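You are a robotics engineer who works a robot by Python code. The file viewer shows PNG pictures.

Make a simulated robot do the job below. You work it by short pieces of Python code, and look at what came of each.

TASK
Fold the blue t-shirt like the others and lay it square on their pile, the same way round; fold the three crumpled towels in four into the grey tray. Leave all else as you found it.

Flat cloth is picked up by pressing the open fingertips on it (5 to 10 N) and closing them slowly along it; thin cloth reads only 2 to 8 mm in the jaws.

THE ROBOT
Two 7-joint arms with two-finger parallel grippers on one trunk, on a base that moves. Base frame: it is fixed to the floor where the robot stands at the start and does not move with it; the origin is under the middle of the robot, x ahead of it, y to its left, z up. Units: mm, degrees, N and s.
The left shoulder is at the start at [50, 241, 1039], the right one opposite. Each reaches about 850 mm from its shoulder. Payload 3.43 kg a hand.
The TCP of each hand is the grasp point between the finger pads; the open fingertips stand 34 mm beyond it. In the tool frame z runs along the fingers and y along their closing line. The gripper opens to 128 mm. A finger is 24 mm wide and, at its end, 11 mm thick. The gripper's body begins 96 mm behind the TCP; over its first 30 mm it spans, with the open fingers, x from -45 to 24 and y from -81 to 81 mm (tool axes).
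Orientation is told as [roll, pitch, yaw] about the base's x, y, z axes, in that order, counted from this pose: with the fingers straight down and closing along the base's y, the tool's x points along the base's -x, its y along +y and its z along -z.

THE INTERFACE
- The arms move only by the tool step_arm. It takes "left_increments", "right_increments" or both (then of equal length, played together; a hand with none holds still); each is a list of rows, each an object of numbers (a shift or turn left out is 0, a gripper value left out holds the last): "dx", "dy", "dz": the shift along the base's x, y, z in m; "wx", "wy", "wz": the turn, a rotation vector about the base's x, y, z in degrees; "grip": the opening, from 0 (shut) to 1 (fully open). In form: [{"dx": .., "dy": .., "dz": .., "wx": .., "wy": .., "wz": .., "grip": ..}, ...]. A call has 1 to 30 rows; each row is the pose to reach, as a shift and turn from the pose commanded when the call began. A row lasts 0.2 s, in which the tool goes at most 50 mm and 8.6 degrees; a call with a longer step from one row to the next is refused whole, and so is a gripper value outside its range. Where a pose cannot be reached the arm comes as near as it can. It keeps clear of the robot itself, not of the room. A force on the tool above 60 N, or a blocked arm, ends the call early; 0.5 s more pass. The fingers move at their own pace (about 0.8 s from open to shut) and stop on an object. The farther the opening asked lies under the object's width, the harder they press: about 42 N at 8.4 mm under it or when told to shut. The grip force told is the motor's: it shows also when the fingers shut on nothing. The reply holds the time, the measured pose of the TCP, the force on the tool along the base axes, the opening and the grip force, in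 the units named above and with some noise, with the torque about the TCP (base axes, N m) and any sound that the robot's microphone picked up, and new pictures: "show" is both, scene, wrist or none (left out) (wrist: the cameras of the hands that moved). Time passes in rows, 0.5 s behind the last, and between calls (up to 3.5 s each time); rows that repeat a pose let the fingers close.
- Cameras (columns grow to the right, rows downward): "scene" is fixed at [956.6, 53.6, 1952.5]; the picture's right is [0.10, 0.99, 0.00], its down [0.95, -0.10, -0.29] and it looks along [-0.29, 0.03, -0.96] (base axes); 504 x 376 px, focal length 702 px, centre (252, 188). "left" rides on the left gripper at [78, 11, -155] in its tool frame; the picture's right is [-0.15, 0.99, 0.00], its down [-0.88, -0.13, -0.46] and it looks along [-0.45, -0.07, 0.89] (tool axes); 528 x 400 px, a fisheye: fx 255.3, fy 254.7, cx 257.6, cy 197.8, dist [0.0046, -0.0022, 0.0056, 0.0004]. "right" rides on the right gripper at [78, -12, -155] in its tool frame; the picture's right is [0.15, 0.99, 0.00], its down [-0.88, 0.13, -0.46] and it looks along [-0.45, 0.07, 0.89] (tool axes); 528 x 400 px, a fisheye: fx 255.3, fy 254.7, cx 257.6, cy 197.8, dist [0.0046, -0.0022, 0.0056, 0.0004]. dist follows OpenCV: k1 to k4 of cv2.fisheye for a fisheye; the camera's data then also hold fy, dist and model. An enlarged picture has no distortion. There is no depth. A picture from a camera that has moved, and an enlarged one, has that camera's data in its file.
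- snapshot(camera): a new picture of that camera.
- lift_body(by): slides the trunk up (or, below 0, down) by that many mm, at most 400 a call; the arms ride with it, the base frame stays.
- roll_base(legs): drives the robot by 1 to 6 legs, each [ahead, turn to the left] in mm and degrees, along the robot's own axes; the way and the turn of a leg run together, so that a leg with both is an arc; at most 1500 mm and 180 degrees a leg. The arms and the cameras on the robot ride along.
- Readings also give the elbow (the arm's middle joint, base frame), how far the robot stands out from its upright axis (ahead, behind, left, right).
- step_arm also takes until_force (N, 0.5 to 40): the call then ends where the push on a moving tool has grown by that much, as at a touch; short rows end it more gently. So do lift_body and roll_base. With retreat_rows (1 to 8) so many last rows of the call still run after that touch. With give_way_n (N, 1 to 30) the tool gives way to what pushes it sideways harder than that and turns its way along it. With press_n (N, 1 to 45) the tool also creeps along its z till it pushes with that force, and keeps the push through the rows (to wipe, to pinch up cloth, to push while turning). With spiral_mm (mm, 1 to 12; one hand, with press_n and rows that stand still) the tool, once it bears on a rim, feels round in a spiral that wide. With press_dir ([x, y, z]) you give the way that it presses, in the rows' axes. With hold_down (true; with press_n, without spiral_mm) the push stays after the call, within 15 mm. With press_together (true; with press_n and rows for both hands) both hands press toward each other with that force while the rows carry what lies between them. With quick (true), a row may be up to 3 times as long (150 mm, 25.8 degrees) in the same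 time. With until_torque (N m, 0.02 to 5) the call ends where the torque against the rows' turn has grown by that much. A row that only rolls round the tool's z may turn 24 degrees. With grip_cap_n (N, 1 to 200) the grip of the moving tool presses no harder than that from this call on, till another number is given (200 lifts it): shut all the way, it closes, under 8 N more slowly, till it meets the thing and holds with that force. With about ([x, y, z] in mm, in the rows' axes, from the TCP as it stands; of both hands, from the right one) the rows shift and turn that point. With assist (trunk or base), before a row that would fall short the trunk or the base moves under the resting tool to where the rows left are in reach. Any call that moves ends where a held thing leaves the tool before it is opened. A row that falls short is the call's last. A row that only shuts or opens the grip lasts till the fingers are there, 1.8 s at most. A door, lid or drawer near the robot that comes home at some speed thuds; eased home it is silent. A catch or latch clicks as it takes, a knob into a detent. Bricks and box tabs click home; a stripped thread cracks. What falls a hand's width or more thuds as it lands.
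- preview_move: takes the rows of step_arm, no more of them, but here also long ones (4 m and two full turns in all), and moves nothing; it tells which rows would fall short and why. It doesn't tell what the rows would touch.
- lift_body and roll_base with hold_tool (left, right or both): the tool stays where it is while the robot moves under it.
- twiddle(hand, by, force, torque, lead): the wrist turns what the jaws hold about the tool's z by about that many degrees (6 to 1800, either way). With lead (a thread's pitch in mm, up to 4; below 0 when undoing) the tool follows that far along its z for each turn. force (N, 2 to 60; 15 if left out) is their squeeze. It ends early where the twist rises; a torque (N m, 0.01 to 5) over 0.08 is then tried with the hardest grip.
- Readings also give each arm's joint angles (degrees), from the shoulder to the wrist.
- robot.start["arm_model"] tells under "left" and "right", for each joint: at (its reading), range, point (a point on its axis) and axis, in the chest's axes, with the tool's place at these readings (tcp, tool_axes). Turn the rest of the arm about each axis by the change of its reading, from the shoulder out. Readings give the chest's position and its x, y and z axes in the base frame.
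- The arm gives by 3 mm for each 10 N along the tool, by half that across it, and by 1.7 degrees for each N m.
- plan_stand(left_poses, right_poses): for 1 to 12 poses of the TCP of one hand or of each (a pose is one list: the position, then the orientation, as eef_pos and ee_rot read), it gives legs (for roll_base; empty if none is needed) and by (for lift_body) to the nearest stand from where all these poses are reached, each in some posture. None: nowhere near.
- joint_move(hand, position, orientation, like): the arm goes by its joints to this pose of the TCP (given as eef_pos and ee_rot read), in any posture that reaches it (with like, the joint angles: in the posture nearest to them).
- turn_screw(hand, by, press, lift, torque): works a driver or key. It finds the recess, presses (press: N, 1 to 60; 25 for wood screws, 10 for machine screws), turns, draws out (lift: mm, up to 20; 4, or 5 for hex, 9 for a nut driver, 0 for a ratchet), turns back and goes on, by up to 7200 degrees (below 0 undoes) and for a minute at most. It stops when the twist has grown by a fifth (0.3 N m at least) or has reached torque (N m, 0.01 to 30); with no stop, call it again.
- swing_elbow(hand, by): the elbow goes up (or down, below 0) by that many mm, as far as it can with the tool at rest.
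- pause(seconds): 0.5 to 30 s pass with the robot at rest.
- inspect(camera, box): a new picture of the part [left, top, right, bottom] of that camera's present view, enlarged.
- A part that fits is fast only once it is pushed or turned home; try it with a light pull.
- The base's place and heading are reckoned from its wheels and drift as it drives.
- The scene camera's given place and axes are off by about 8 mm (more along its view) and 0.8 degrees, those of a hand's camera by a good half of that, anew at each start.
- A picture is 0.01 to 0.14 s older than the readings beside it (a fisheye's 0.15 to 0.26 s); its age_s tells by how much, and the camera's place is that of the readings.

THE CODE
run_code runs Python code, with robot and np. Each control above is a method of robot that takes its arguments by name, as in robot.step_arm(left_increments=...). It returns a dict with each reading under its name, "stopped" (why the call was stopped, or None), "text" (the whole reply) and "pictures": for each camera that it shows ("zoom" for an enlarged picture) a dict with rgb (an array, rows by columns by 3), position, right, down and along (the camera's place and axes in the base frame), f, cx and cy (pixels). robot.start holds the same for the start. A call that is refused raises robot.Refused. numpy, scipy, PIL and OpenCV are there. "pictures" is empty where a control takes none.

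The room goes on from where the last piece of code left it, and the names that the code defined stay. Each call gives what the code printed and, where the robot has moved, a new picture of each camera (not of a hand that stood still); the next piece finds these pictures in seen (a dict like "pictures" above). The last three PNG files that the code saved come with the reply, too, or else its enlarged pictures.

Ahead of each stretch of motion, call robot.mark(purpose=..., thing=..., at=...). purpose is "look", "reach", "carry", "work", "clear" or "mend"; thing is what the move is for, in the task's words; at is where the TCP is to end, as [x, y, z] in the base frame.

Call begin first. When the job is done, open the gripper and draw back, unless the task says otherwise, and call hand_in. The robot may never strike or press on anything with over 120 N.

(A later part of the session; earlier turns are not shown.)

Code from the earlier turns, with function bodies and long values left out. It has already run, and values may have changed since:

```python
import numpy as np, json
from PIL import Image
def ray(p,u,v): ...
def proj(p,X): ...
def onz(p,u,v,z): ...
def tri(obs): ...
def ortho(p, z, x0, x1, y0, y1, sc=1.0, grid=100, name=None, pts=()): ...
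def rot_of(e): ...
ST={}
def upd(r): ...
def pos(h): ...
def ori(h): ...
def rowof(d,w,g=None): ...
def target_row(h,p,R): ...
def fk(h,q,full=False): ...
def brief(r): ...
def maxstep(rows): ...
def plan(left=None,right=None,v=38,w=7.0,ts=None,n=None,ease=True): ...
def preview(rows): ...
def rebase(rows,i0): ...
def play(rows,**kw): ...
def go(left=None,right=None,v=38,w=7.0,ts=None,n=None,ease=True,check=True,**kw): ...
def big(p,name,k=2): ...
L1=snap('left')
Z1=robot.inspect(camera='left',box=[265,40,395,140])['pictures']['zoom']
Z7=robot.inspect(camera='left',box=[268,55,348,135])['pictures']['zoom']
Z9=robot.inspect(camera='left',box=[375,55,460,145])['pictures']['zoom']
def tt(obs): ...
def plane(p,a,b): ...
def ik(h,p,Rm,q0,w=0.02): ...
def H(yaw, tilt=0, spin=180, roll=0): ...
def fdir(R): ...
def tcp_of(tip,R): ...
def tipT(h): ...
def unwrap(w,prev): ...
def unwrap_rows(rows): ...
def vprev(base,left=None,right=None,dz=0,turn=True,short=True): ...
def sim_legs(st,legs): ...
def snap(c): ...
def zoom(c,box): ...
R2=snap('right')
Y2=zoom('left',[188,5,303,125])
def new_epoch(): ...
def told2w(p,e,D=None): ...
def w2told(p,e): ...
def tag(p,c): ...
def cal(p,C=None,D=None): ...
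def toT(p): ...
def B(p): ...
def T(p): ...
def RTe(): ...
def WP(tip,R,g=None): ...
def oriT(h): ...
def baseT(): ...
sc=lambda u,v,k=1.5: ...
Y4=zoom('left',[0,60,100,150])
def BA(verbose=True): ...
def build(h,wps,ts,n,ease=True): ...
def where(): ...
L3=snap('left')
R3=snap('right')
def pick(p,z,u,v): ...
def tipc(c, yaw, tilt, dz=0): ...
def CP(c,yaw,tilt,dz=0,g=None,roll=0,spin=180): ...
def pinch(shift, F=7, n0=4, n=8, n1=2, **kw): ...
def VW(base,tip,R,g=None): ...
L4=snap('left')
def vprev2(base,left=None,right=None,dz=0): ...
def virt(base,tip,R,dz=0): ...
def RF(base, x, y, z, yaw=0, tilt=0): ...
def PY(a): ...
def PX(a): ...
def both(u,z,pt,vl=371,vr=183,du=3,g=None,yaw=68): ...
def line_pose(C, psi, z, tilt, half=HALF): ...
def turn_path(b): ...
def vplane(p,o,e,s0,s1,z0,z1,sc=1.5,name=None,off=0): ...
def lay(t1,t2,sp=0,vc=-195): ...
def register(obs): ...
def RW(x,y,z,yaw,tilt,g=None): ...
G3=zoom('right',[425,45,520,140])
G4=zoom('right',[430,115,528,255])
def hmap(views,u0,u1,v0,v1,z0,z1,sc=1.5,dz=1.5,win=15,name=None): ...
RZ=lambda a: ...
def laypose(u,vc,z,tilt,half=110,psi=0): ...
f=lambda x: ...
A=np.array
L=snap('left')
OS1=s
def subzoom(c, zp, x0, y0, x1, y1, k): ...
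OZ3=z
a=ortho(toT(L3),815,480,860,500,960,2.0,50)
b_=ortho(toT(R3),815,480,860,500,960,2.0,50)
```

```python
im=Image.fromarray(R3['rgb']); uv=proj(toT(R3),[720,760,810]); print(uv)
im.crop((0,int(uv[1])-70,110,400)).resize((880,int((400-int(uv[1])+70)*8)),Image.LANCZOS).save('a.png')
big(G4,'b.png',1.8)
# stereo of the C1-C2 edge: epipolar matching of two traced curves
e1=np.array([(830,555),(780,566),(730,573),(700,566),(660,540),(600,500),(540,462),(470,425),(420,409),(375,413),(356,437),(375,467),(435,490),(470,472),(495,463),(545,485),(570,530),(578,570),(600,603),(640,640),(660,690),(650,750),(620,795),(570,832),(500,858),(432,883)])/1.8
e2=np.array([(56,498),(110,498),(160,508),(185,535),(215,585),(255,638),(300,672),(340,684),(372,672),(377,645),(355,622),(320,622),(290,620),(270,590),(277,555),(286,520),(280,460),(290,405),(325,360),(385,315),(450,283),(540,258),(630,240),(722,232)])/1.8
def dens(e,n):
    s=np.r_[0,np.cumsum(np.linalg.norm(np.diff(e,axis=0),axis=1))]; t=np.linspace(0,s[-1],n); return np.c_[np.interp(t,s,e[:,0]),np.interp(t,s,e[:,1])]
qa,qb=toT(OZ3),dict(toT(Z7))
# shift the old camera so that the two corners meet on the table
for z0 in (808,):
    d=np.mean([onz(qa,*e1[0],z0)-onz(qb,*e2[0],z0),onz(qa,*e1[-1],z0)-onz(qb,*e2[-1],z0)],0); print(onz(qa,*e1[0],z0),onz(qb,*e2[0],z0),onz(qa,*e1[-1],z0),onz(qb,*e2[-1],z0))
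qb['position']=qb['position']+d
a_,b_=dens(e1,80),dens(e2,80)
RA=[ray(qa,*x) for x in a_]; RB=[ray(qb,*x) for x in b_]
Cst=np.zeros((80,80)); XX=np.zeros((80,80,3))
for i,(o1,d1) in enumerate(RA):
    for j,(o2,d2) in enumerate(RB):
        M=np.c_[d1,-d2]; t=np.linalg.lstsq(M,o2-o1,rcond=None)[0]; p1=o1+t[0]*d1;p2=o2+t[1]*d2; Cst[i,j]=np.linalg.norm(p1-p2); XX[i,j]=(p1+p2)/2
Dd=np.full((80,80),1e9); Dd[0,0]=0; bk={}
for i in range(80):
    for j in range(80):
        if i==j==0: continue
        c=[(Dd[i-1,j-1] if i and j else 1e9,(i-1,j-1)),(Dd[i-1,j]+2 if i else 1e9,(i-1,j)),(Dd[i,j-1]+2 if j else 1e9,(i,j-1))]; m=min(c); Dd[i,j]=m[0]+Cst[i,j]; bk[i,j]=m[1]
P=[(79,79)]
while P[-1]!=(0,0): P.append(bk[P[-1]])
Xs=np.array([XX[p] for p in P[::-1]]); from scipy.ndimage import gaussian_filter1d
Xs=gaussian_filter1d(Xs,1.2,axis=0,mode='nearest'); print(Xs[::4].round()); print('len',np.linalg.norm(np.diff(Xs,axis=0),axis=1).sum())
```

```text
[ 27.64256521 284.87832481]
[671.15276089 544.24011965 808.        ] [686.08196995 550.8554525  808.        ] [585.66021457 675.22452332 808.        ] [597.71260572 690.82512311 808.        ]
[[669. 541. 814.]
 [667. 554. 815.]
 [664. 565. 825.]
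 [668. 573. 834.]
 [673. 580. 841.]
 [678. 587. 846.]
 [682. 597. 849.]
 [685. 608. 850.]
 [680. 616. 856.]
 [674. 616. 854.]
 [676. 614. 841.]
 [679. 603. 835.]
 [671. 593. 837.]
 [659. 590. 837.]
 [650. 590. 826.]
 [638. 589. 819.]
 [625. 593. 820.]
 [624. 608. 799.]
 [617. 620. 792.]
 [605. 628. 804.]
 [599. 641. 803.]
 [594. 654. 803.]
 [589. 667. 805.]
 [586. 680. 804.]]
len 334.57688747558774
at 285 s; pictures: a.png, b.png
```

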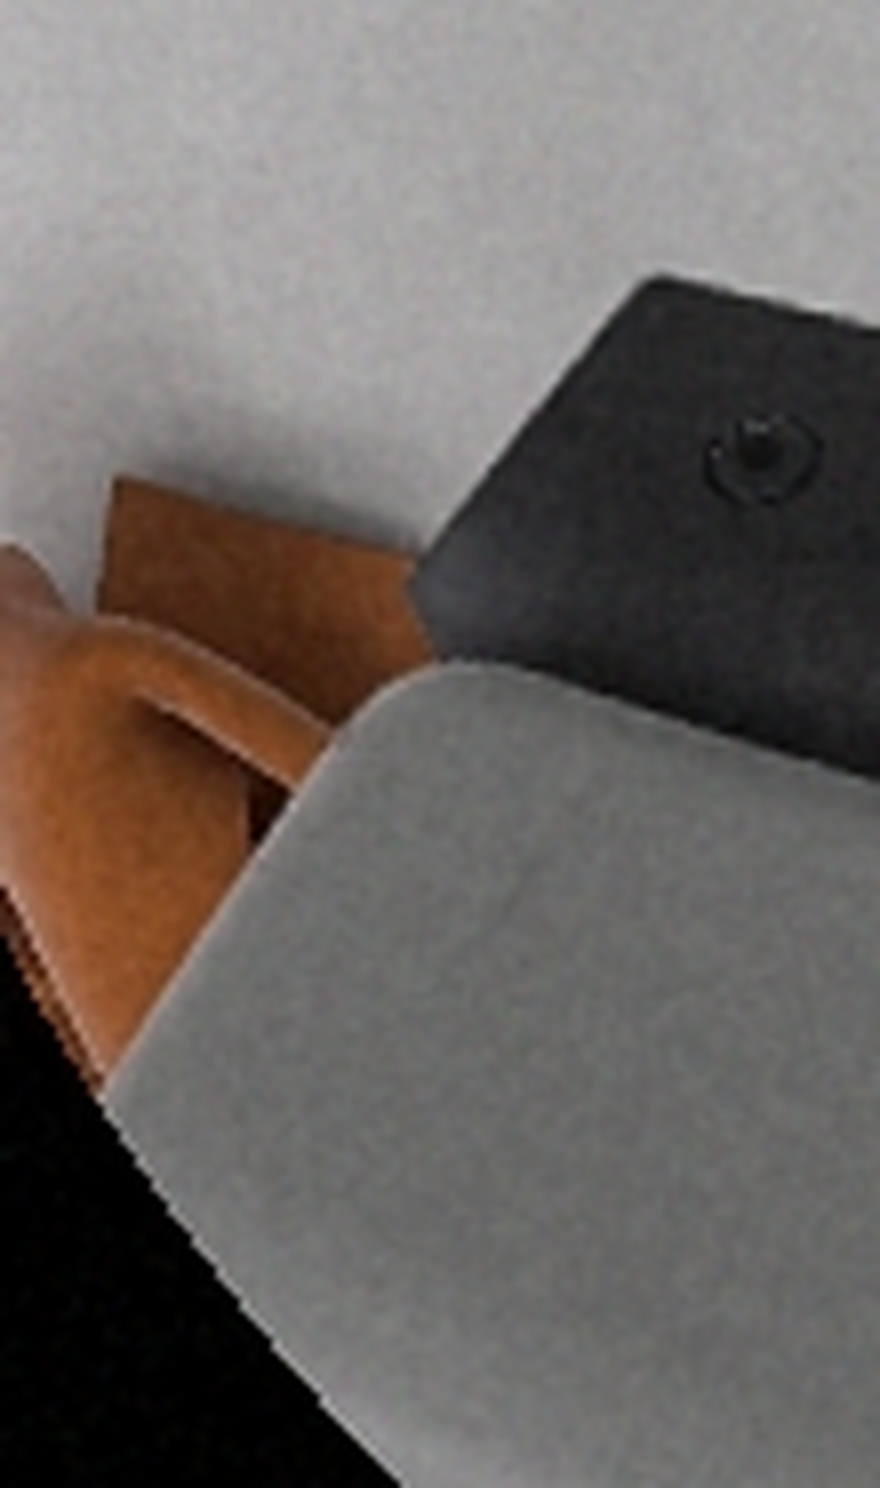

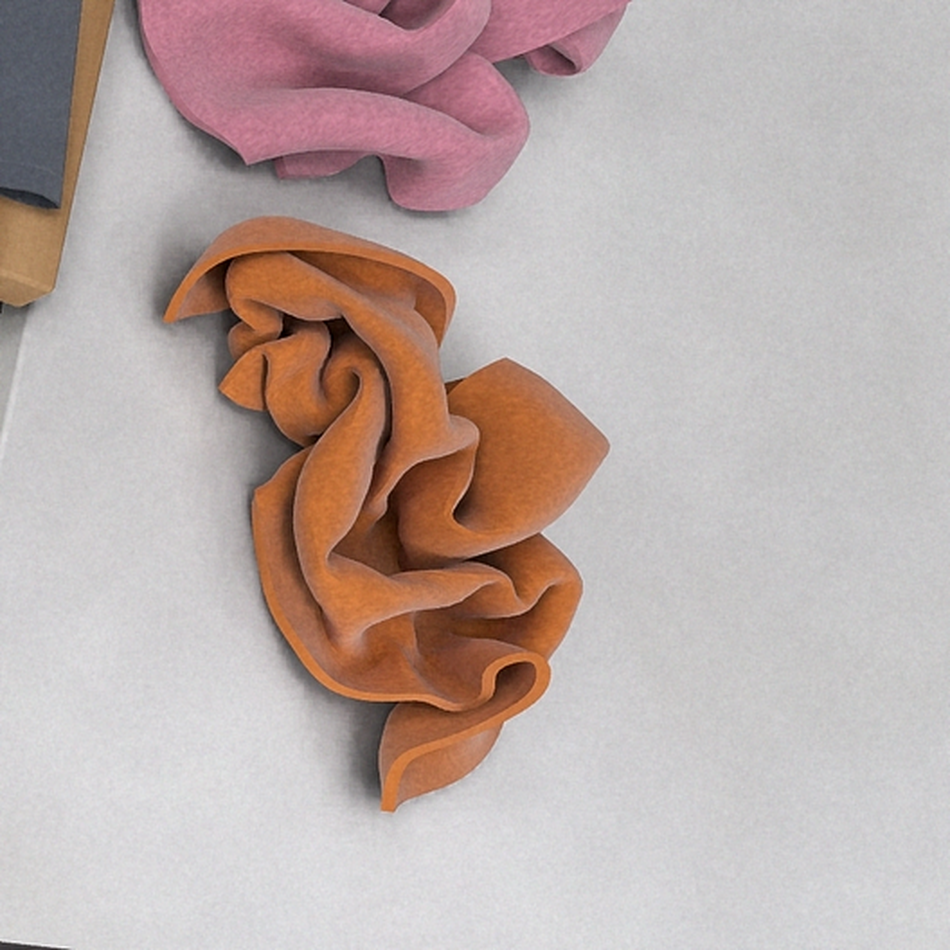

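```python
b=baseT()
def E(az,pitch,s): return RZ(az)*PY(pitch)*H(s)
def dirv(R): return R.apply([0,0,-1])
print(dirv(E(20,40,90)))
for s in (90,-90):
    for pit in (25,40):
        R=E(20,pit,s); t=A([600,660,812.])
        print('L',s,pit,vprev2(b,left=[(t-110*dirv(R),R),(t,R),(A([640,560,1100.]),E(20,50,s))])[:150])
        R=E(0,pit,s); t=A([680,560,815.])
        print('R',s,pit,vprev2(b,right=[(A([800,250,960.]),E(0,pit,s*0.6)),(t-110*dirv(R),R),(t,R),(A([730,300,1100.]),E(20,50,s))])[:150])
```

```text
[ 0.60402277  0.21984631 -0.76604444]
L 90 25 every row is in reach
R 90 25 right hand would fall short: row 2, 3, 4 (row 2: the arm would meet the other arm; short by 245.0 mm and 25.0 degrees; another posture of the arm reac
L 90 40 left hand would fall short: row 1 (row 1: joint 4 at its end; short by 112.0 mm and 48.0 degrees; another posture of the arm reaches the last pose)
R 90 40 right hand would fall short: row 2, 3, 4 (row 2: the arm would meet the other arm; short by 284.0 mm and 28.0 degrees; another posture of the arm reac
L -90 25 every row is in reach
R -90 25 right hand would fall short: row 2, 3, 4 (row 2: the arm would meet the other arm; short by 243.0 mm and 25.0 degrees; another posture of the arm reac
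L -90 40 left hand would fall short: row 1, 2 (row 1: joint 4 at its end; short by 94.0 mm and 34.0 degrees; another posture of the arm reaches the last pose)
R -90 40 right hand would fall short: row 2, 3, 4 (row 2: the arm would meet the other arm; short by 281.0 mm and 27.0 degrees; another posture of the arm reac
at 285 s; pictures: scene
```

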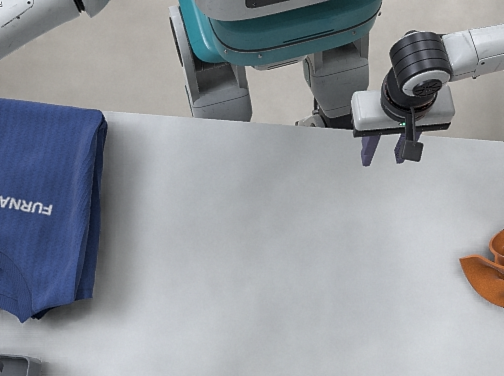

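```python
def short(t): return 'OK' if 'every row is in reach' in t and 'short' not in t else t[:230]
for sl in (90,-90):
  for sr in (-90,-70,90):
    RL=E(20,28,sl); tl=A([600,660,812.]); RR=E(0,30,sr); tr=A([680,560,815.])
    Ls=[(A([560,560,930.]),E(15,15,sl*0.6)),(tl-90*dirv(RL),RL),(tl,RL),(A([640,640,1000.]),E(20,40,sl)),(A([700,560,1280.]),E(21,70,sl))]
    Rs=[(A([800,200,960.]),E(0,25,sr*0.6)),(tr-90*dirv(RR),RR),(tr,RR),(A([715,440,1000.]),E(15,40,sr)),(A([790,330,1280.]),E(21,70,sr))]
    print(sl,sr,short(vprev2(b,left=Ls,right=Rs)))
    b0=np.array([247,214,0.])
    pl=[(760,1280,70),(1045,1275,80),(900,1100,65),(760,950,55),(590,815,45)]
    Ls=[(A([u,300+130,z]),E(0,p_,sl)) for u,z,p_ in pl]; Rs=[(A([u,300-130,z]),E(0,p_,sr)) for u,z,p_ in pl]
    print('   lay',short(vprev2(b0,left=Ls,right=Rs)))
```

```text
90 -90 right hand would fall short: row 2, 3, 4 (row 2: joint 6, 7 at its end; short by 145.0 mm and 13.0 degrees; another posture of the arm reaches the last pose)
   lay left hand would fall short: row 5 (row 5: joint 4, 5, 7 at its end; short by 174.0 mm and 9.0 degrees; the last pose is in reach with the trunk moved by 50.0 mm)
right hand would fall short: row 5 (row 5: joint 5, 7 at its end; sh
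90 -70 right hand would fall short: row 2, 3, 4 (row 2: the arm would meet the robot's body; short by 62.0 mm and 4.0 degrees; another posture of the arm reaches the last pose)
   lay left hand would fall short: row 5 (row 5: joint 4, 5, 7 at its end; short by 174.0 mm and 9.0 degrees; the last pose is in reach with the trunk moved by 50.0 mm)
right hand would fall short: row 5 (row 5: joint 5, 7 at its end; sh
90 90 right hand would fall short: row 2, 3, 4 (row 2: the arm would meet the robot's body; short by 67.0 mm and 6.0 degrees; another posture of the arm reaches the last pose)
   lay left hand would fall short: row 5 (row 5: joint 4, 5, 7 at its end; short by 174.0 mm and 9.0 degrees; the last pose is in reach with the trunk moved by 50.0 mm)
right hand would fall short: row 5 (row 5: the arm would meet the ro
-90 -90 right hand would fall short: row 2, 3, 4 (row 2: joint 6, 7 at its end; short by 145.0 mm and 13.0 degrees; another posture of the arm reaches the last pose)
   lay left hand would fall short: row 5 (row 5: joint 4 at its end; short by 174.0 mm and 9.0 degrees; the last pose is in reach with the trunk moved by 50.0 mm)
right hand would fall short: row 5 (row 5: joint 5, 7 at its end; short by
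-90 -70 right hand would fall short: row 2, 3, 4 (row 2: the arm would meet the other arm; short by 71.0 mm and 5.0 degrees; another posture of the arm reaches the last pose)
   lay left hand would fall short: row 5 (row 5: joint 4 at its end; short by 174.0 mm and 9.0 degrees; the last pose is in reach with the trunk moved by 50.0 mm)
right hand would fall short: row 5 (row 5: joint 5, 7 at its end; short by
-90 90 right hand would fall short: row 2, 3, 4 (row 2: the arm would meet the other arm; short by 76.0 mm and 7.0 degrees; another posture of the arm reaches the last pose)
   lay left hand would fall short: row 5 (row 5: joint 4 at its end; short by 174.0 mm and 9.0 degrees; the last pose is in reach with the trunk moved by 50.0 mm)
right hand would fall short: row 5 (row 5: the arm would meet the robot's
at 285 s; pictures: scene
```

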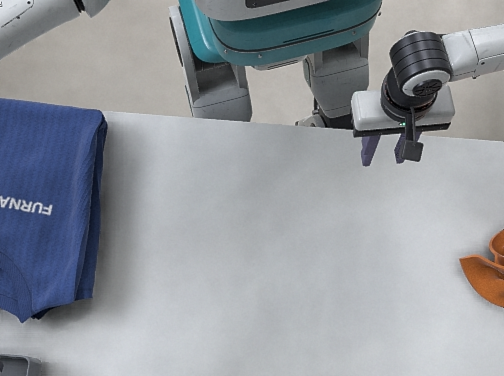

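```python
a=[ortho(toT(p_),808,560,860,500,900,1.7,50) for p_ in (L4,R2,Y4,R3)]
Image.fromarray(np.vstack([np.hstack(a[:2]),np.hstack(a[2:])])).save('a.png')
print(proj(toT(L4),[715,785,805]))
im=Image.fromarray(L4['rgb']); im.crop((20,290,160,400)).resize((980,770),Image.LANCZOS).save('b.png')
```

```text
[ 51.47243162 300.55840209]
at 285 s; pictures: a.png, b.png
```

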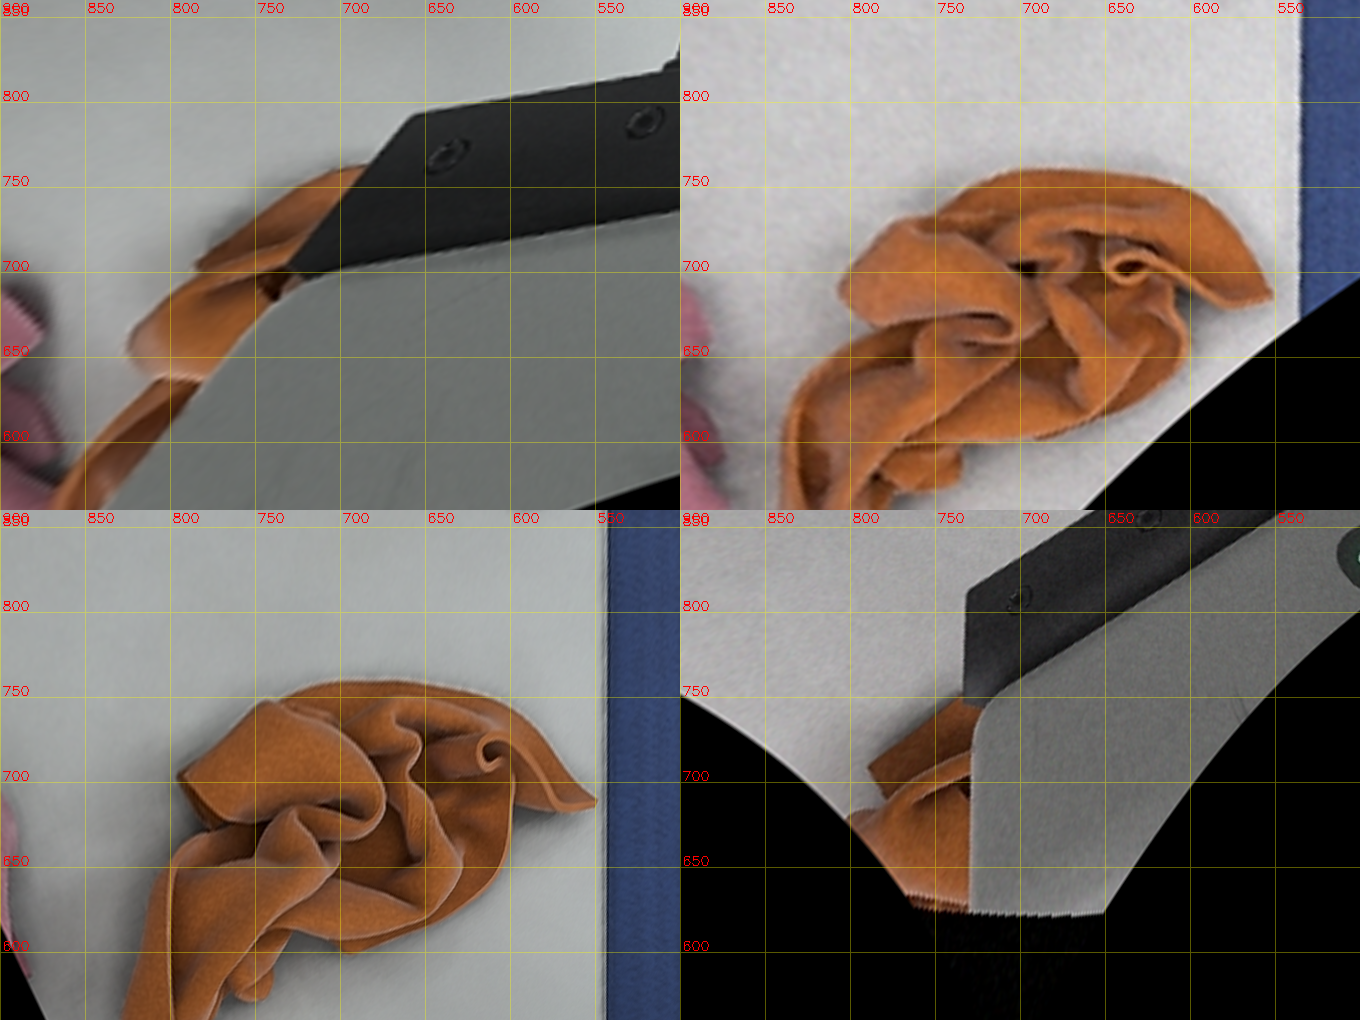

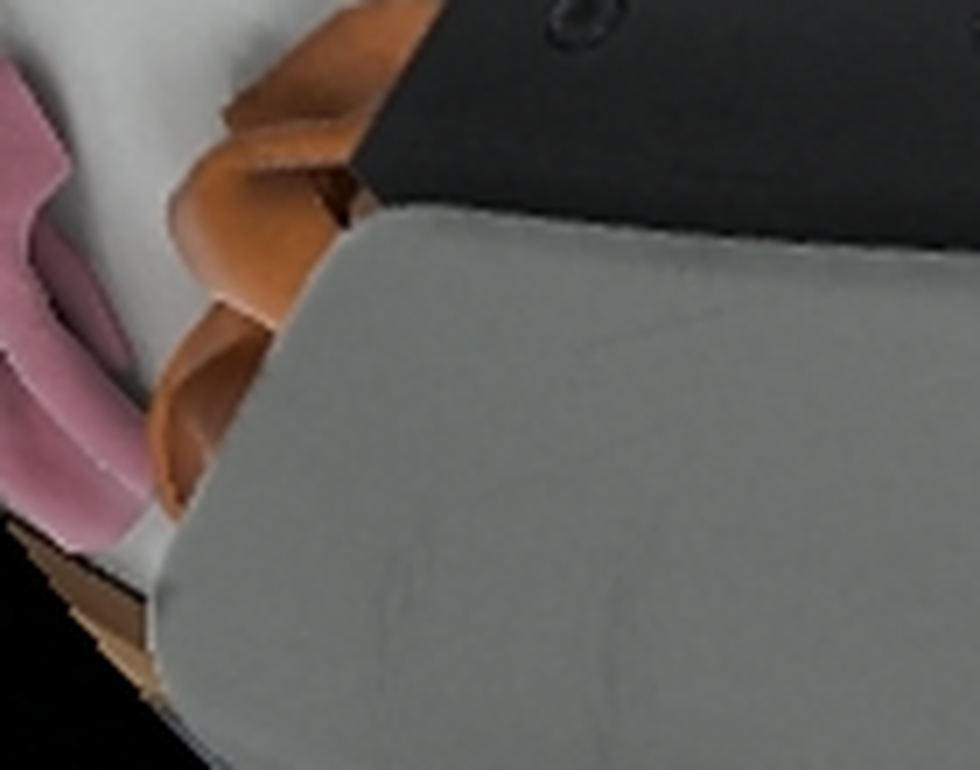

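```python
for k,v in list(globals().items()):
    if isinstance(v,dict) and 'rgb' in v and 'position' in v and not k.startswith('_'):
        try:
            q=toT(v); uv=proj(q,[620,1000,830]); Hh,W=q['rgb'].shape[:2]
            D=np.array([620,1000,830])-q['position']
            if D@q['along']>0 and 0<uv[0]<W and 0<uv[1]<Hh: print(k,q['position'].round(),'mm/px',round(np.linalg.norm(D)/q['f'],2),uv.round())
        except Exception as e: pass
big(Y2,'a.png',1.8); big(G3,'b.png',1.8); big(Z9,'c.png',1.8)
```

```text
L1 [ 354.  416. 1348.] mm/px 3.23 [422. 109.]
Z2 [ 354.  416. 1348.] mm/px 1.59 [185. 361.]
Z9 [ 354.  416. 1348.] mm/px 1.05 [222. 344.]
Za [ 354.  416. 1348.] mm/px 2.9 [141. 488.]
Zc [ 392.  -15. 1345.] mm/px 5.18 [495. 403.]
Lz [ 380.  367. 1151.] mm/px 2.93 [513. 231.]
Rz [ 372.  -51. 1133.] mm/px 4.39 [516. 305.]
L2 [ 389.  819. 1347.] mm/px 2.33 [246.  75.]
R2 [ 606.  444. 1345.] mm/px 2.97 [452. 111.]
Y1 [ 389.  819. 1347.] mm/px 3.05 [100. 316.]
Y2 [ 389.  819. 1347.] mm/px 0.76 [274. 351.]
G3 [ 101.  412. 1223.] mm/px 3.11 [291. 430.]
G4 [ 101.  412. 1223.] mm/px 1.75 [254.   1.]
at 285 s; pictures: a.png, b.png, c.png
```

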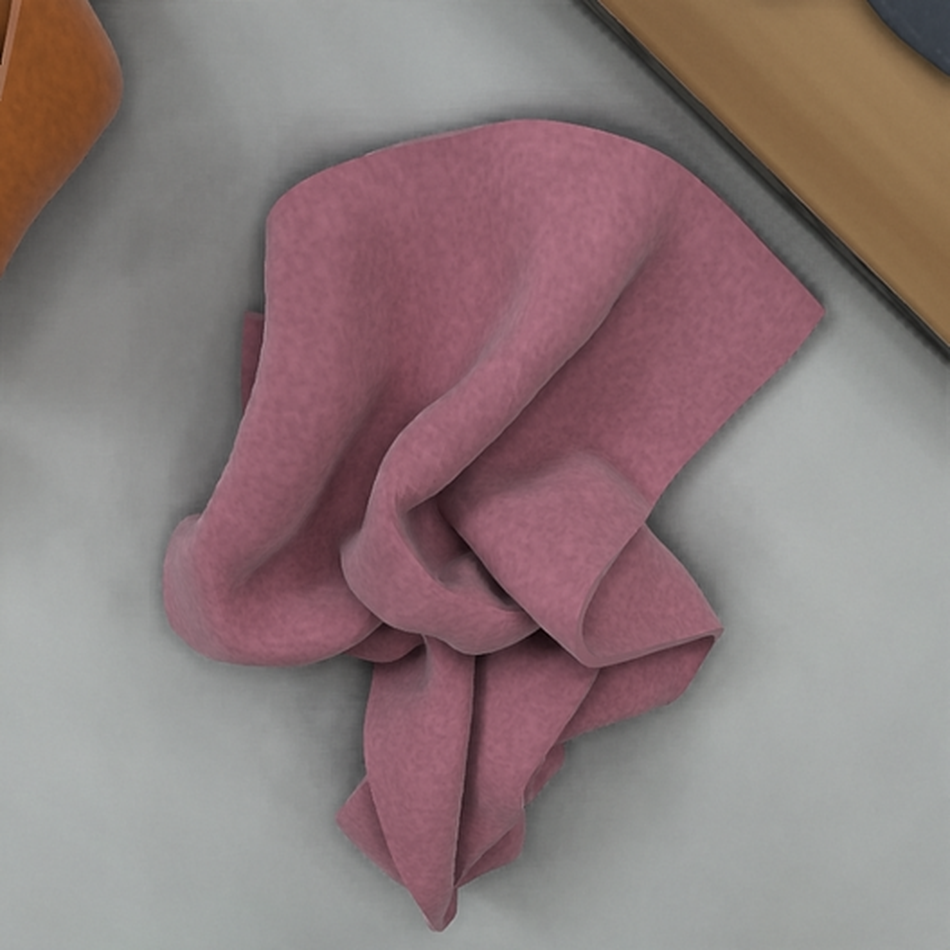

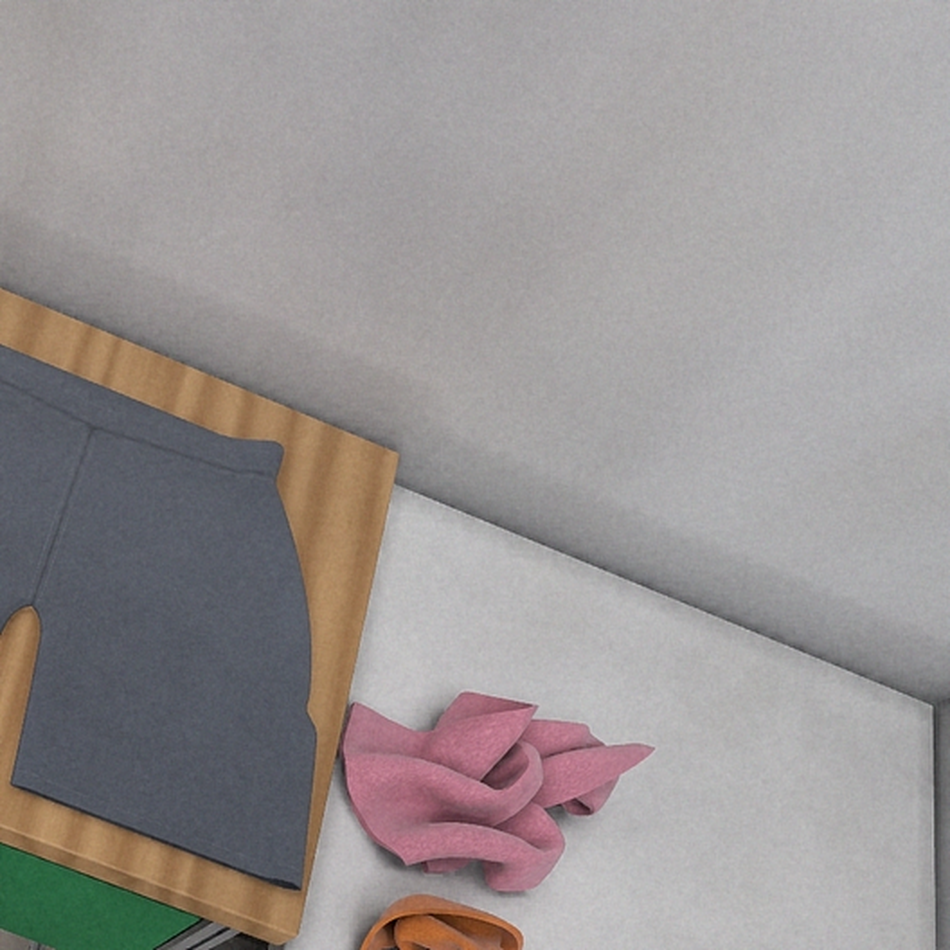

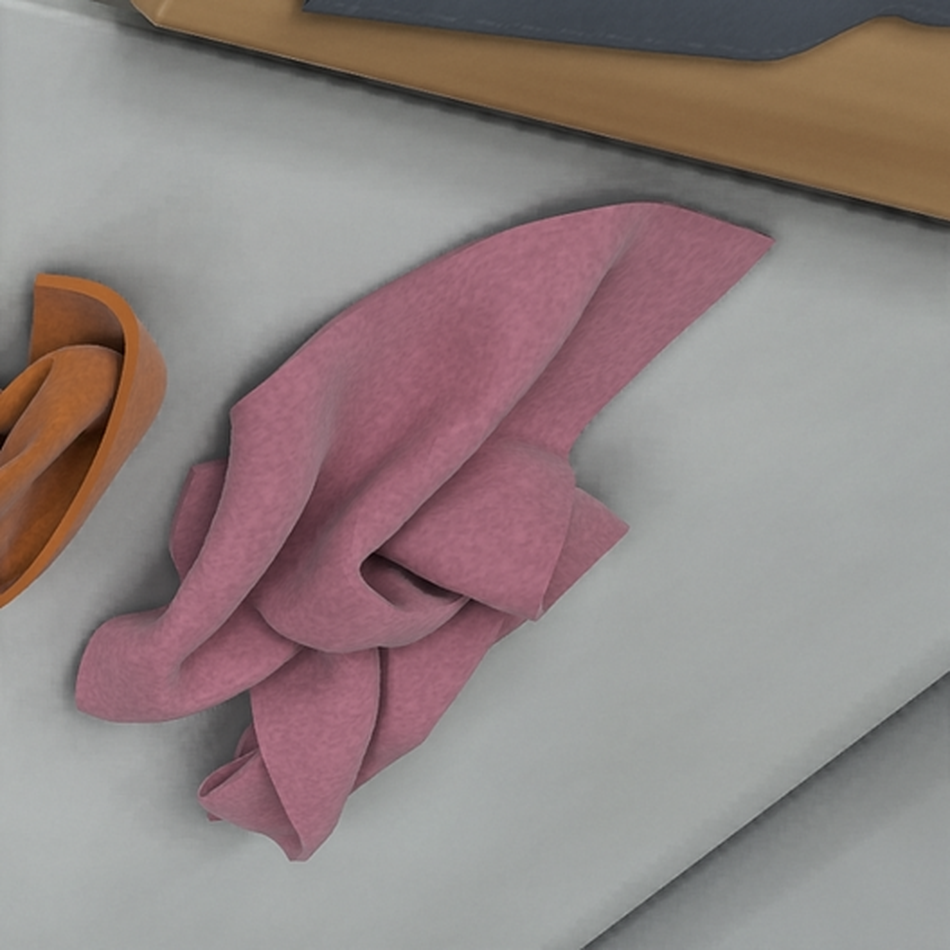

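```python
a=[ortho(toT(p_),806,450,870,830,1200,1.9,50) for p_ in (Y2,Z9)]
Image.fromarray(np.hstack(a)).save('a.png')
z=zoom('left',[0,130,60,200]); big(z,'b.png',1.5); PZ1=z
```

```text
at 285 s; pictures: a.png, b.png
```

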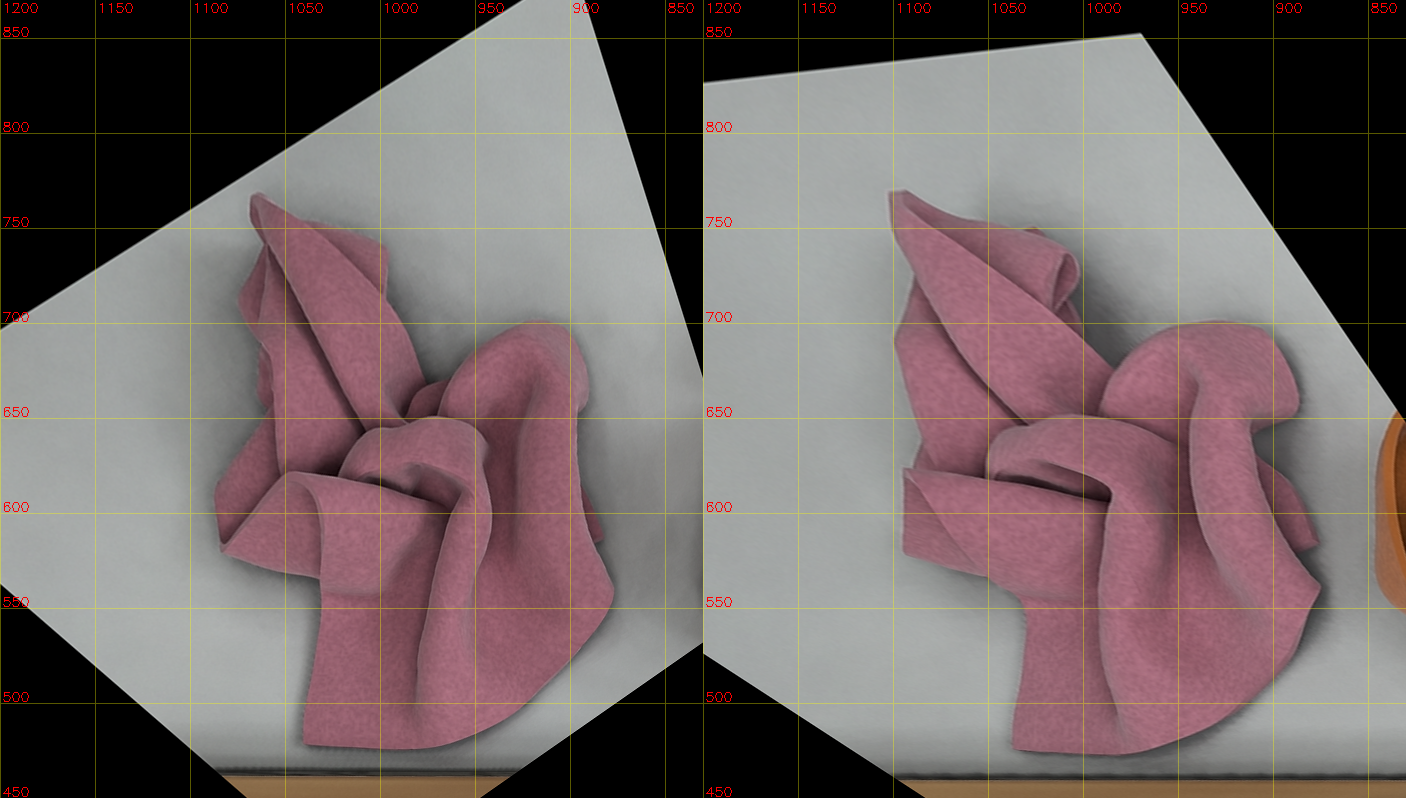

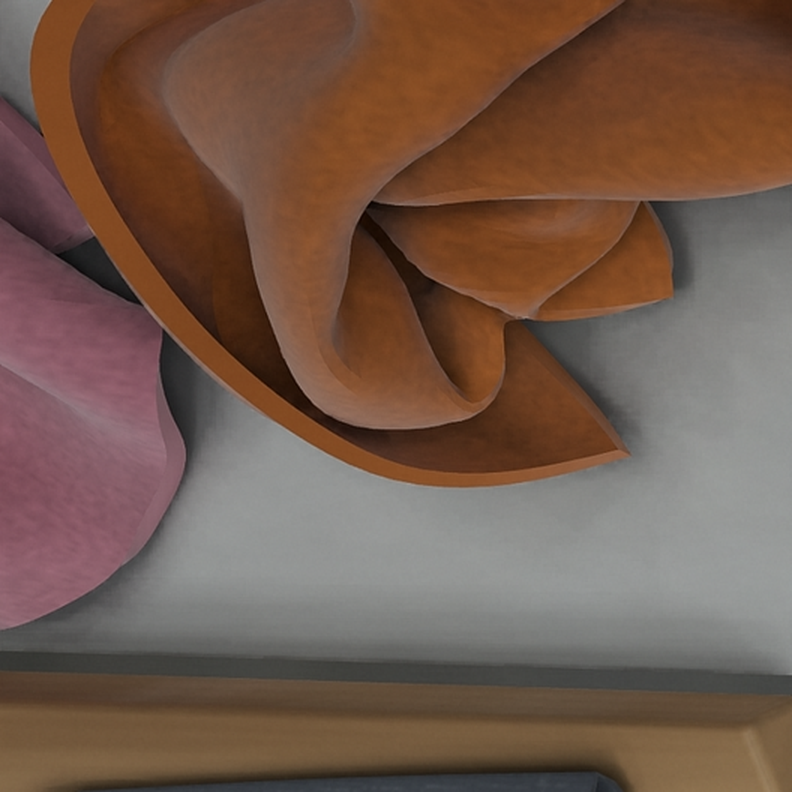

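```python
for k,v in ST.items():
    if k not in('pictures','text'): print(k,':',str(v)[:160])
s=snap('scene'); big(s,'a.png',2)
big(L1,'b.png',2)
```

```text
stopped : None
time : 285.4
left_eef_pos : [610.9, 297.5, 963.5]
left_ee_rot : [-0.1, 4.8, -178.9]
left_wrist_force : [-0.4, 2.1, 0.5]
left_wrist_torque : [-0.41, -0.34, -0.1]
left_gripper_width : 40.4
left_grasp_force : 0.0
left_joint angles : [103.7, 26.8, -94.9, 123.0, -83.8, 84.2, 85.5]
left_elbow : [540.0, 592.0, 1224.0]
right_eef_pos : [939.6, -306.2, 969.8]
right_ee_rot : [-0.3, 24.1, 170.3]
right_wrist_force : [3.2, -1.0, -2.8]
right_wrist_torque : [0.45, 0.38, 0.09]
right_gripper_width : 44.0
right_grasp_force : 0.1
right_joint angles : [86.9, 73.7, -80.5, 72.1, -100.6, 73.1, 19.8]
right_elbow : [547.0, -321.0, 1155.0]
trunk travel left (down, up) : [-329.0, 72.0]
robot x, y, heading : [287.0, 173.3, 11.4]
stands out : [580.0, 280.0, 420.0, 650.0]
chest position : [289.5, 171.7, 1157.6]
chest axes : [[0.9807, 0.1958, 0.0], [-0.1958, 0.9807, 0.0], [0.0, 0.0, 1.0]]
arm_model : {'left': {'at': [127.07, 40.91, -113.52, 77.15, -63.98, 98.23, -147.61], 'range': [[-66.0, 170.0], [-23.0, 147.0], [-147.0, 147.0], [2.0, 144.0], [-164.0, 164.0
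left joints allow a turn about the tool's z of : [250.0, -90.0]
right joints allow a turn about the tool's z of : [150.0, -190.0]
left_mean force : [-0.41, 2.27, 0.27]
right_mean force : [1.07, 0.58, 3.66]
at 285 s; pictures: a.png, b.png
```

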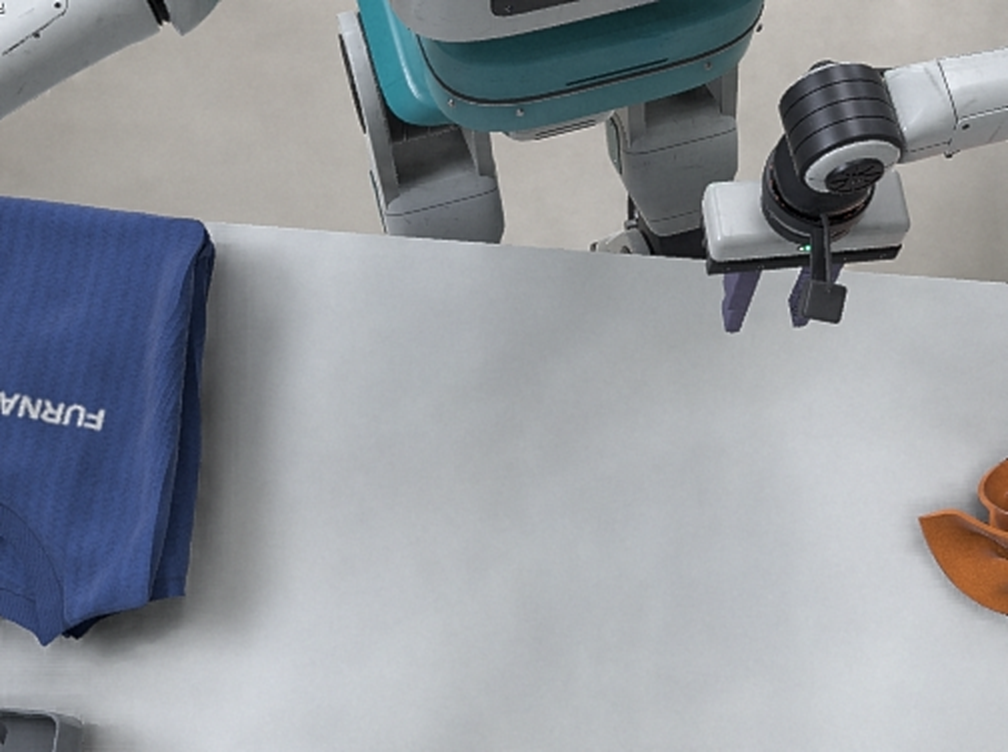

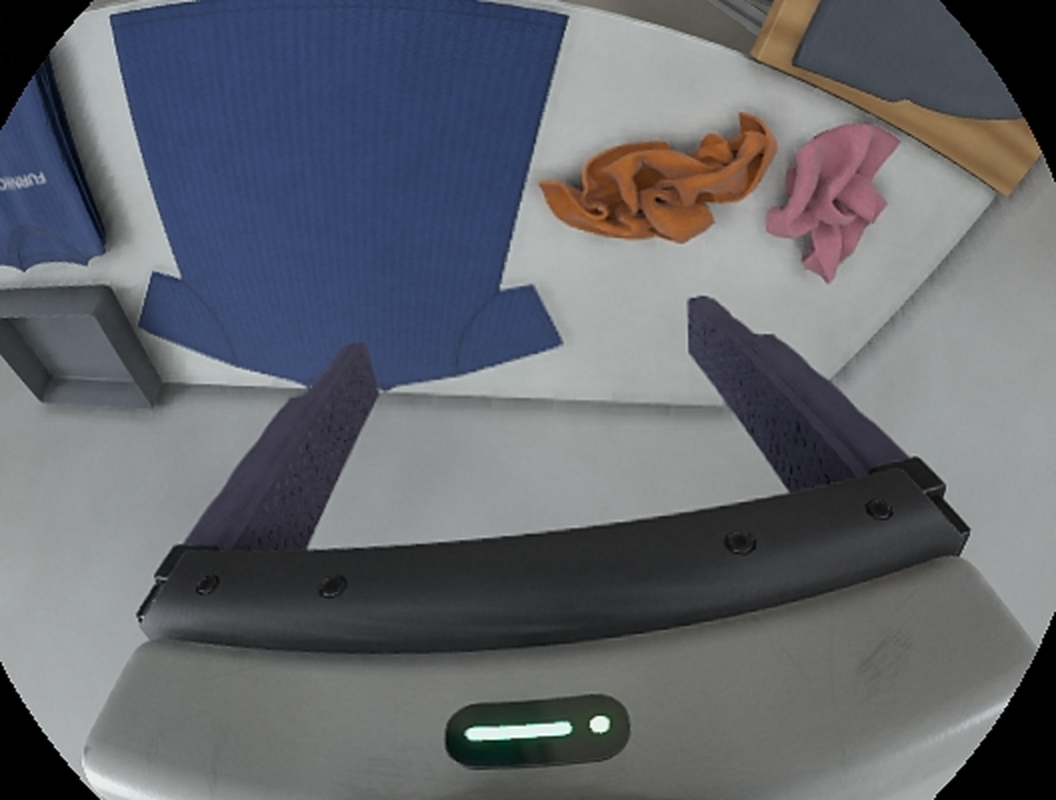

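```python
print(robot.start.get('stands out'))
ortho(toT(L),825,200,700,500,1000,1.6,50,'a.png')
a=[ortho(toT(Z1),z_,0,600,500,1100,1.1,100) for z_ in (825,)]+[ortho(toT(G3),825,0,600,500,1100,1.1,100)]
Image.fromarray(np.hstack(a)).save('b.png')
P1=A([492,1008.]); P2=A([600,895.])
for bs in [(250,360,60),(260,400,60),(265,380,72),(255,400,50)]:
    bs=A(bs,float)
    for yl,tl in [(20,20),(20,30),(45,20),(45,30)]:
        RL=H(yl,tl); RR=H(60,15)
        Ls=[(A([480,800,1000.]),H(yl,tl)),(np.r_[P1,806],RL),(A([500,1020,1050.]),H(yl,45)),(A([500,1020,1050.]),H(yl,45))]
        Rs=[(A([700,500,1000.]),H(50,15)),(A([680,600,1000.]),H(50,15)),(A([620,800,950.]),RR),(np.r_[P2,806],RR)]
        print(bs,yl,tl,short(vprev2(bs,left=Ls,right=Rs))[:150])
```

```text
[560.0, 280.0, 500.0, 430.0]
[250. 360.  60.] 20 20 OK
[250. 360.  60.] 20 30 OK
[250. 360.  60.] 45 20 OK
[250. 360.  60.] 45 30 OK
[260. 400.  60.] 20 20 OK
[260. 400.  60.] 20 30 OK
[260. 400.  60.] 45 20 OK
[260. 400.  60.] 45 30 OK
[265. 380.  72.] 20 20 right hand would fall short: row 1, 2 (row 1: joint 4 at its end; short by 37.0 mm and 1.0 degrees; another posture of the arm reaches the last pose)
[265. 380.  72.] 20 30 right hand would fall short: row 1, 2 (row 1: joint 4 at its end; short by 37.0 mm and 1.0 degrees; another posture of the arm reaches the last pose)
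[265. 380.  72.] 45 20 right hand would fall short: row 1, 2 (row 1: joint 4 at its end; short by 37.0 mm and 1.0 degrees; another posture of the arm reaches the last pose)
[265. 380.  72.] 45 30 right hand would fall short: row 1, 2 (row 1: joint 4 at its end; short by 37.0 mm and 1.0 degrees; another posture of the arm reaches the last pose)
[255. 400.  50.] 20 20 OK
[255. 400.  50.] 20 30 OK
[255. 400.  50.] 45 20 OK
[255. 400.  50.] 45 30 OK
at 285 s; pictures: scene, a.png, b.png
```

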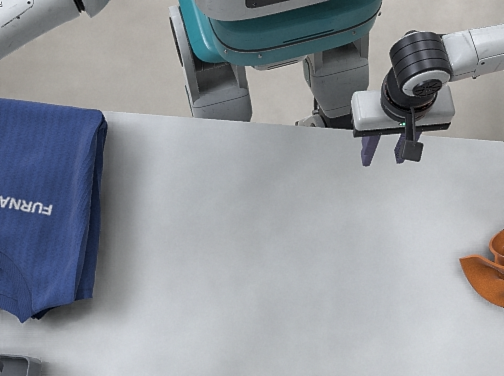

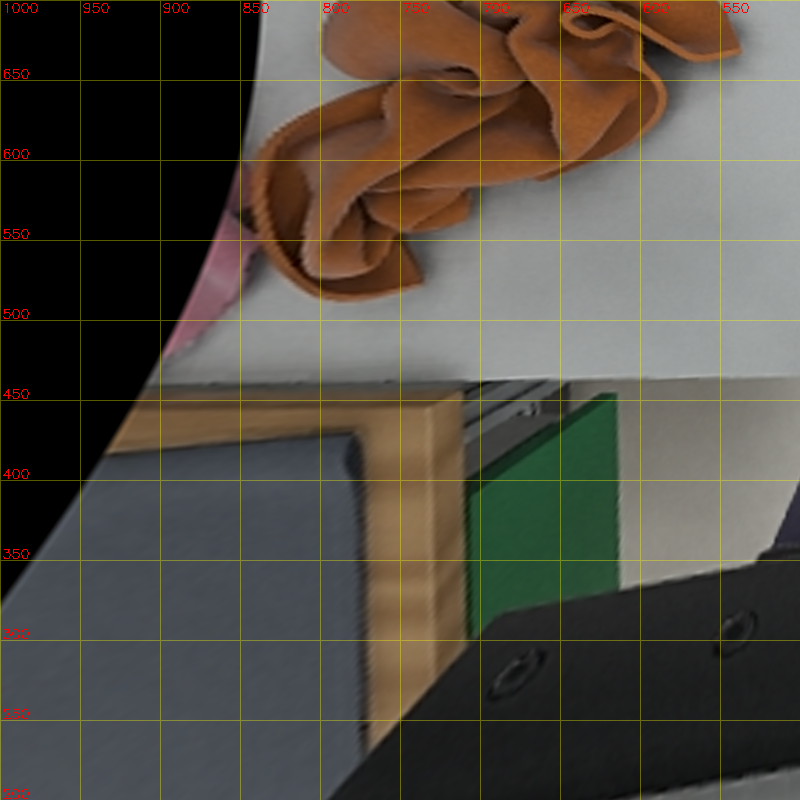

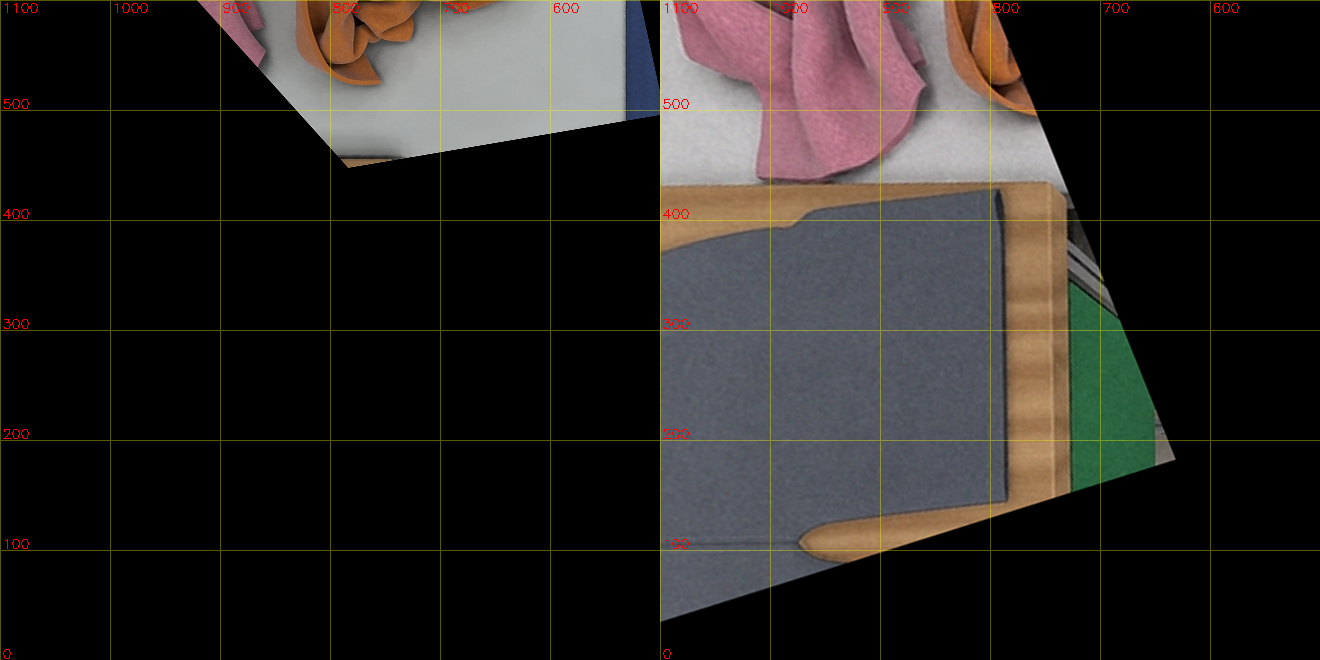

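```python
P1=A([485,1005.]); P2=A([590,885.])
for bs in [(247,214,58),(247,214,66),(247,214,74)]:
    bs=A(bs,float)
    for yl,tl in [(45,35),(45,45),(65,35),(65,45),(90,45)]:
        RL=H(yl,tl)
        Ls=[(A([430,800,1000.]),H(yl,tl)),(tipc(P1,yl,tl),RL)]
        print(bs,'L',yl,tl,short(vprev2(bs,left=Ls))[:110])
    for yr,tr in [(60,30),(60,40),(90,30),(90,40),(30,40)]:
        Ls=[(A([430,800,1000.]),H(65,45)),(A([430,980,1050.]),H(65,55)),(A([430,980,1050.]),H(65,55))]
        Rs=[(A([750,400,1000.]),H(50,15)),(A([620,750,950.]),H(yr,tr)),(tipc(P2,yr,tr),H(yr,tr))]
        print(bs,'R',yr,tr,short(vprev2(bs,left=Ls,right=Rs))[:110])
```

```text
[247. 214.  58.] L 45 35 left hand would fall short: row 2 (row 2: the arm is stretched; short by 5.0 mm and 0.0 degrees; the last pose
[247. 214.  58.] L 45 45 OK
[247. 214.  58.] L 65 35 left hand would fall short: row 2 (row 2: the arm is stretched; short by 3.0 mm and 0.0 degrees; the last pose
[247. 214.  58.] L 65 45 OK
[247. 214.  58.] L 90 45 left hand would fall short: row 2 (row 2: the arm is stretched; short by 11.0 mm and 0.0 degrees; the last pos
[247. 214.  58.] R 60 30 right hand would fall short: row 3 (row 3: the arm would meet the robot's body; short by 66.0 mm and 0.0 degre
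[247. 214.  58.] R 60 40 right hand would fall short: row 3 (row 3: the arm is stretched; short by 30.0 mm and 0.0 degrees; no clear po
[247. 214.  58.] R 90 30 right hand would fall short: row 3 (row 3: the arm is stretched; short by 51.0 mm and 0.0 degrees; no clear po
[247. 214.  58.] R 90 40 right hand would fall short: row 3 (row 3: the arm is stretched; short by 9.0 mm and 0.0 degrees; the last pos
[247. 214.  58.] R 30 40 right hand would fall short: row 3 (row 3: the arm would meet the robot's body; short by 117.0 mm and 0.0 degr
[247. 214.  66.] L 45 35 left hand would fall short: row 2 (row 2: the arm is stretched; short by 44.0 mm and 0.0 degrees; no clear pos
[247. 214.  66.] L 45 45 left hand would fall short: row 2 (row 2: the arm is stretched; short by 9.0 mm and 0.0 degrees; the last pose
[247. 214.  66.] L 65 35 left hand would fall short: row 2 (row 2: the arm is stretched; short by 44.0 mm and 0.0 degrees; no clear pos
[247. 214.  66.] L 65 45 left hand would fall short: row 2 (row 2: the arm is stretched; short by 8.0 mm and 0.0 degrees; the last pose
[247. 214.  66.] L 90 45 left hand would fall short: row 2 (row 2: the arm is stretched; short by 54.0 mm and 0.0 degrees; no clear pos
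[247. 214.  66.] R 60 30 right hand would fall short: row 3 (row 3: the arm is stretched; short by 19.0 mm and 0.0 degrees; no clear po
[247. 214.  66.] R 60 40 OK
[247. 214.  66.] R 90 30 right hand would fall short: row 3 (row 3: the arm is stretched; short by 7.0 mm and 0.0 degrees; the last pos
[247. 214.  66.] R 90 40 OK
[247. 214.  66.] R 30 40 right hand would fall short: row 3 (row 3: the arm is stretched; short by 61.0 mm and 0.0 degrees; no clear po
[247. 214.  74.] L 45 35 left hand would fall short: row 2 (row 2: the arm is stretched; short by 86.0 mm and 0.0 degrees; no clear pos
[247. 214.  74.] L 45 45 left hand would fall short: row 2 (row 2: the arm is stretched; short by 48.0 mm and 0.0 degrees; no clear pos
[247. 214.  74.] L 65 35 left hand would fall short: row 2 (row 2: the arm is stretched; short by 86.0 mm and 0.0 degrees; no clear pos
[247. 214.  74.] L 65 45 left hand would fall short: row 2 (row 2: the arm is stretched; short by 47.0 mm and 0.0 degrees; no clear pos
[247. 214.  74.] L 90 45 left hand would fall short: row 2 (row 2: the arm would meet the robot's body; short by 109.0 mm and 0.0 degre
[247. 214.  74.] R 60 30 OK
[247. 214.  74.] R 60 40 OK
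[247. 214.  74.] R 90 30 OK
[247. 214.  74.] R 90 40 OK
[247. 214.  74.] R 30 40 right hand would fall short: row 3 (row 3: the arm is stretched; short by 17.0 mm and 0.0 degrees; the last po
at 285 s; pictures: scene
```

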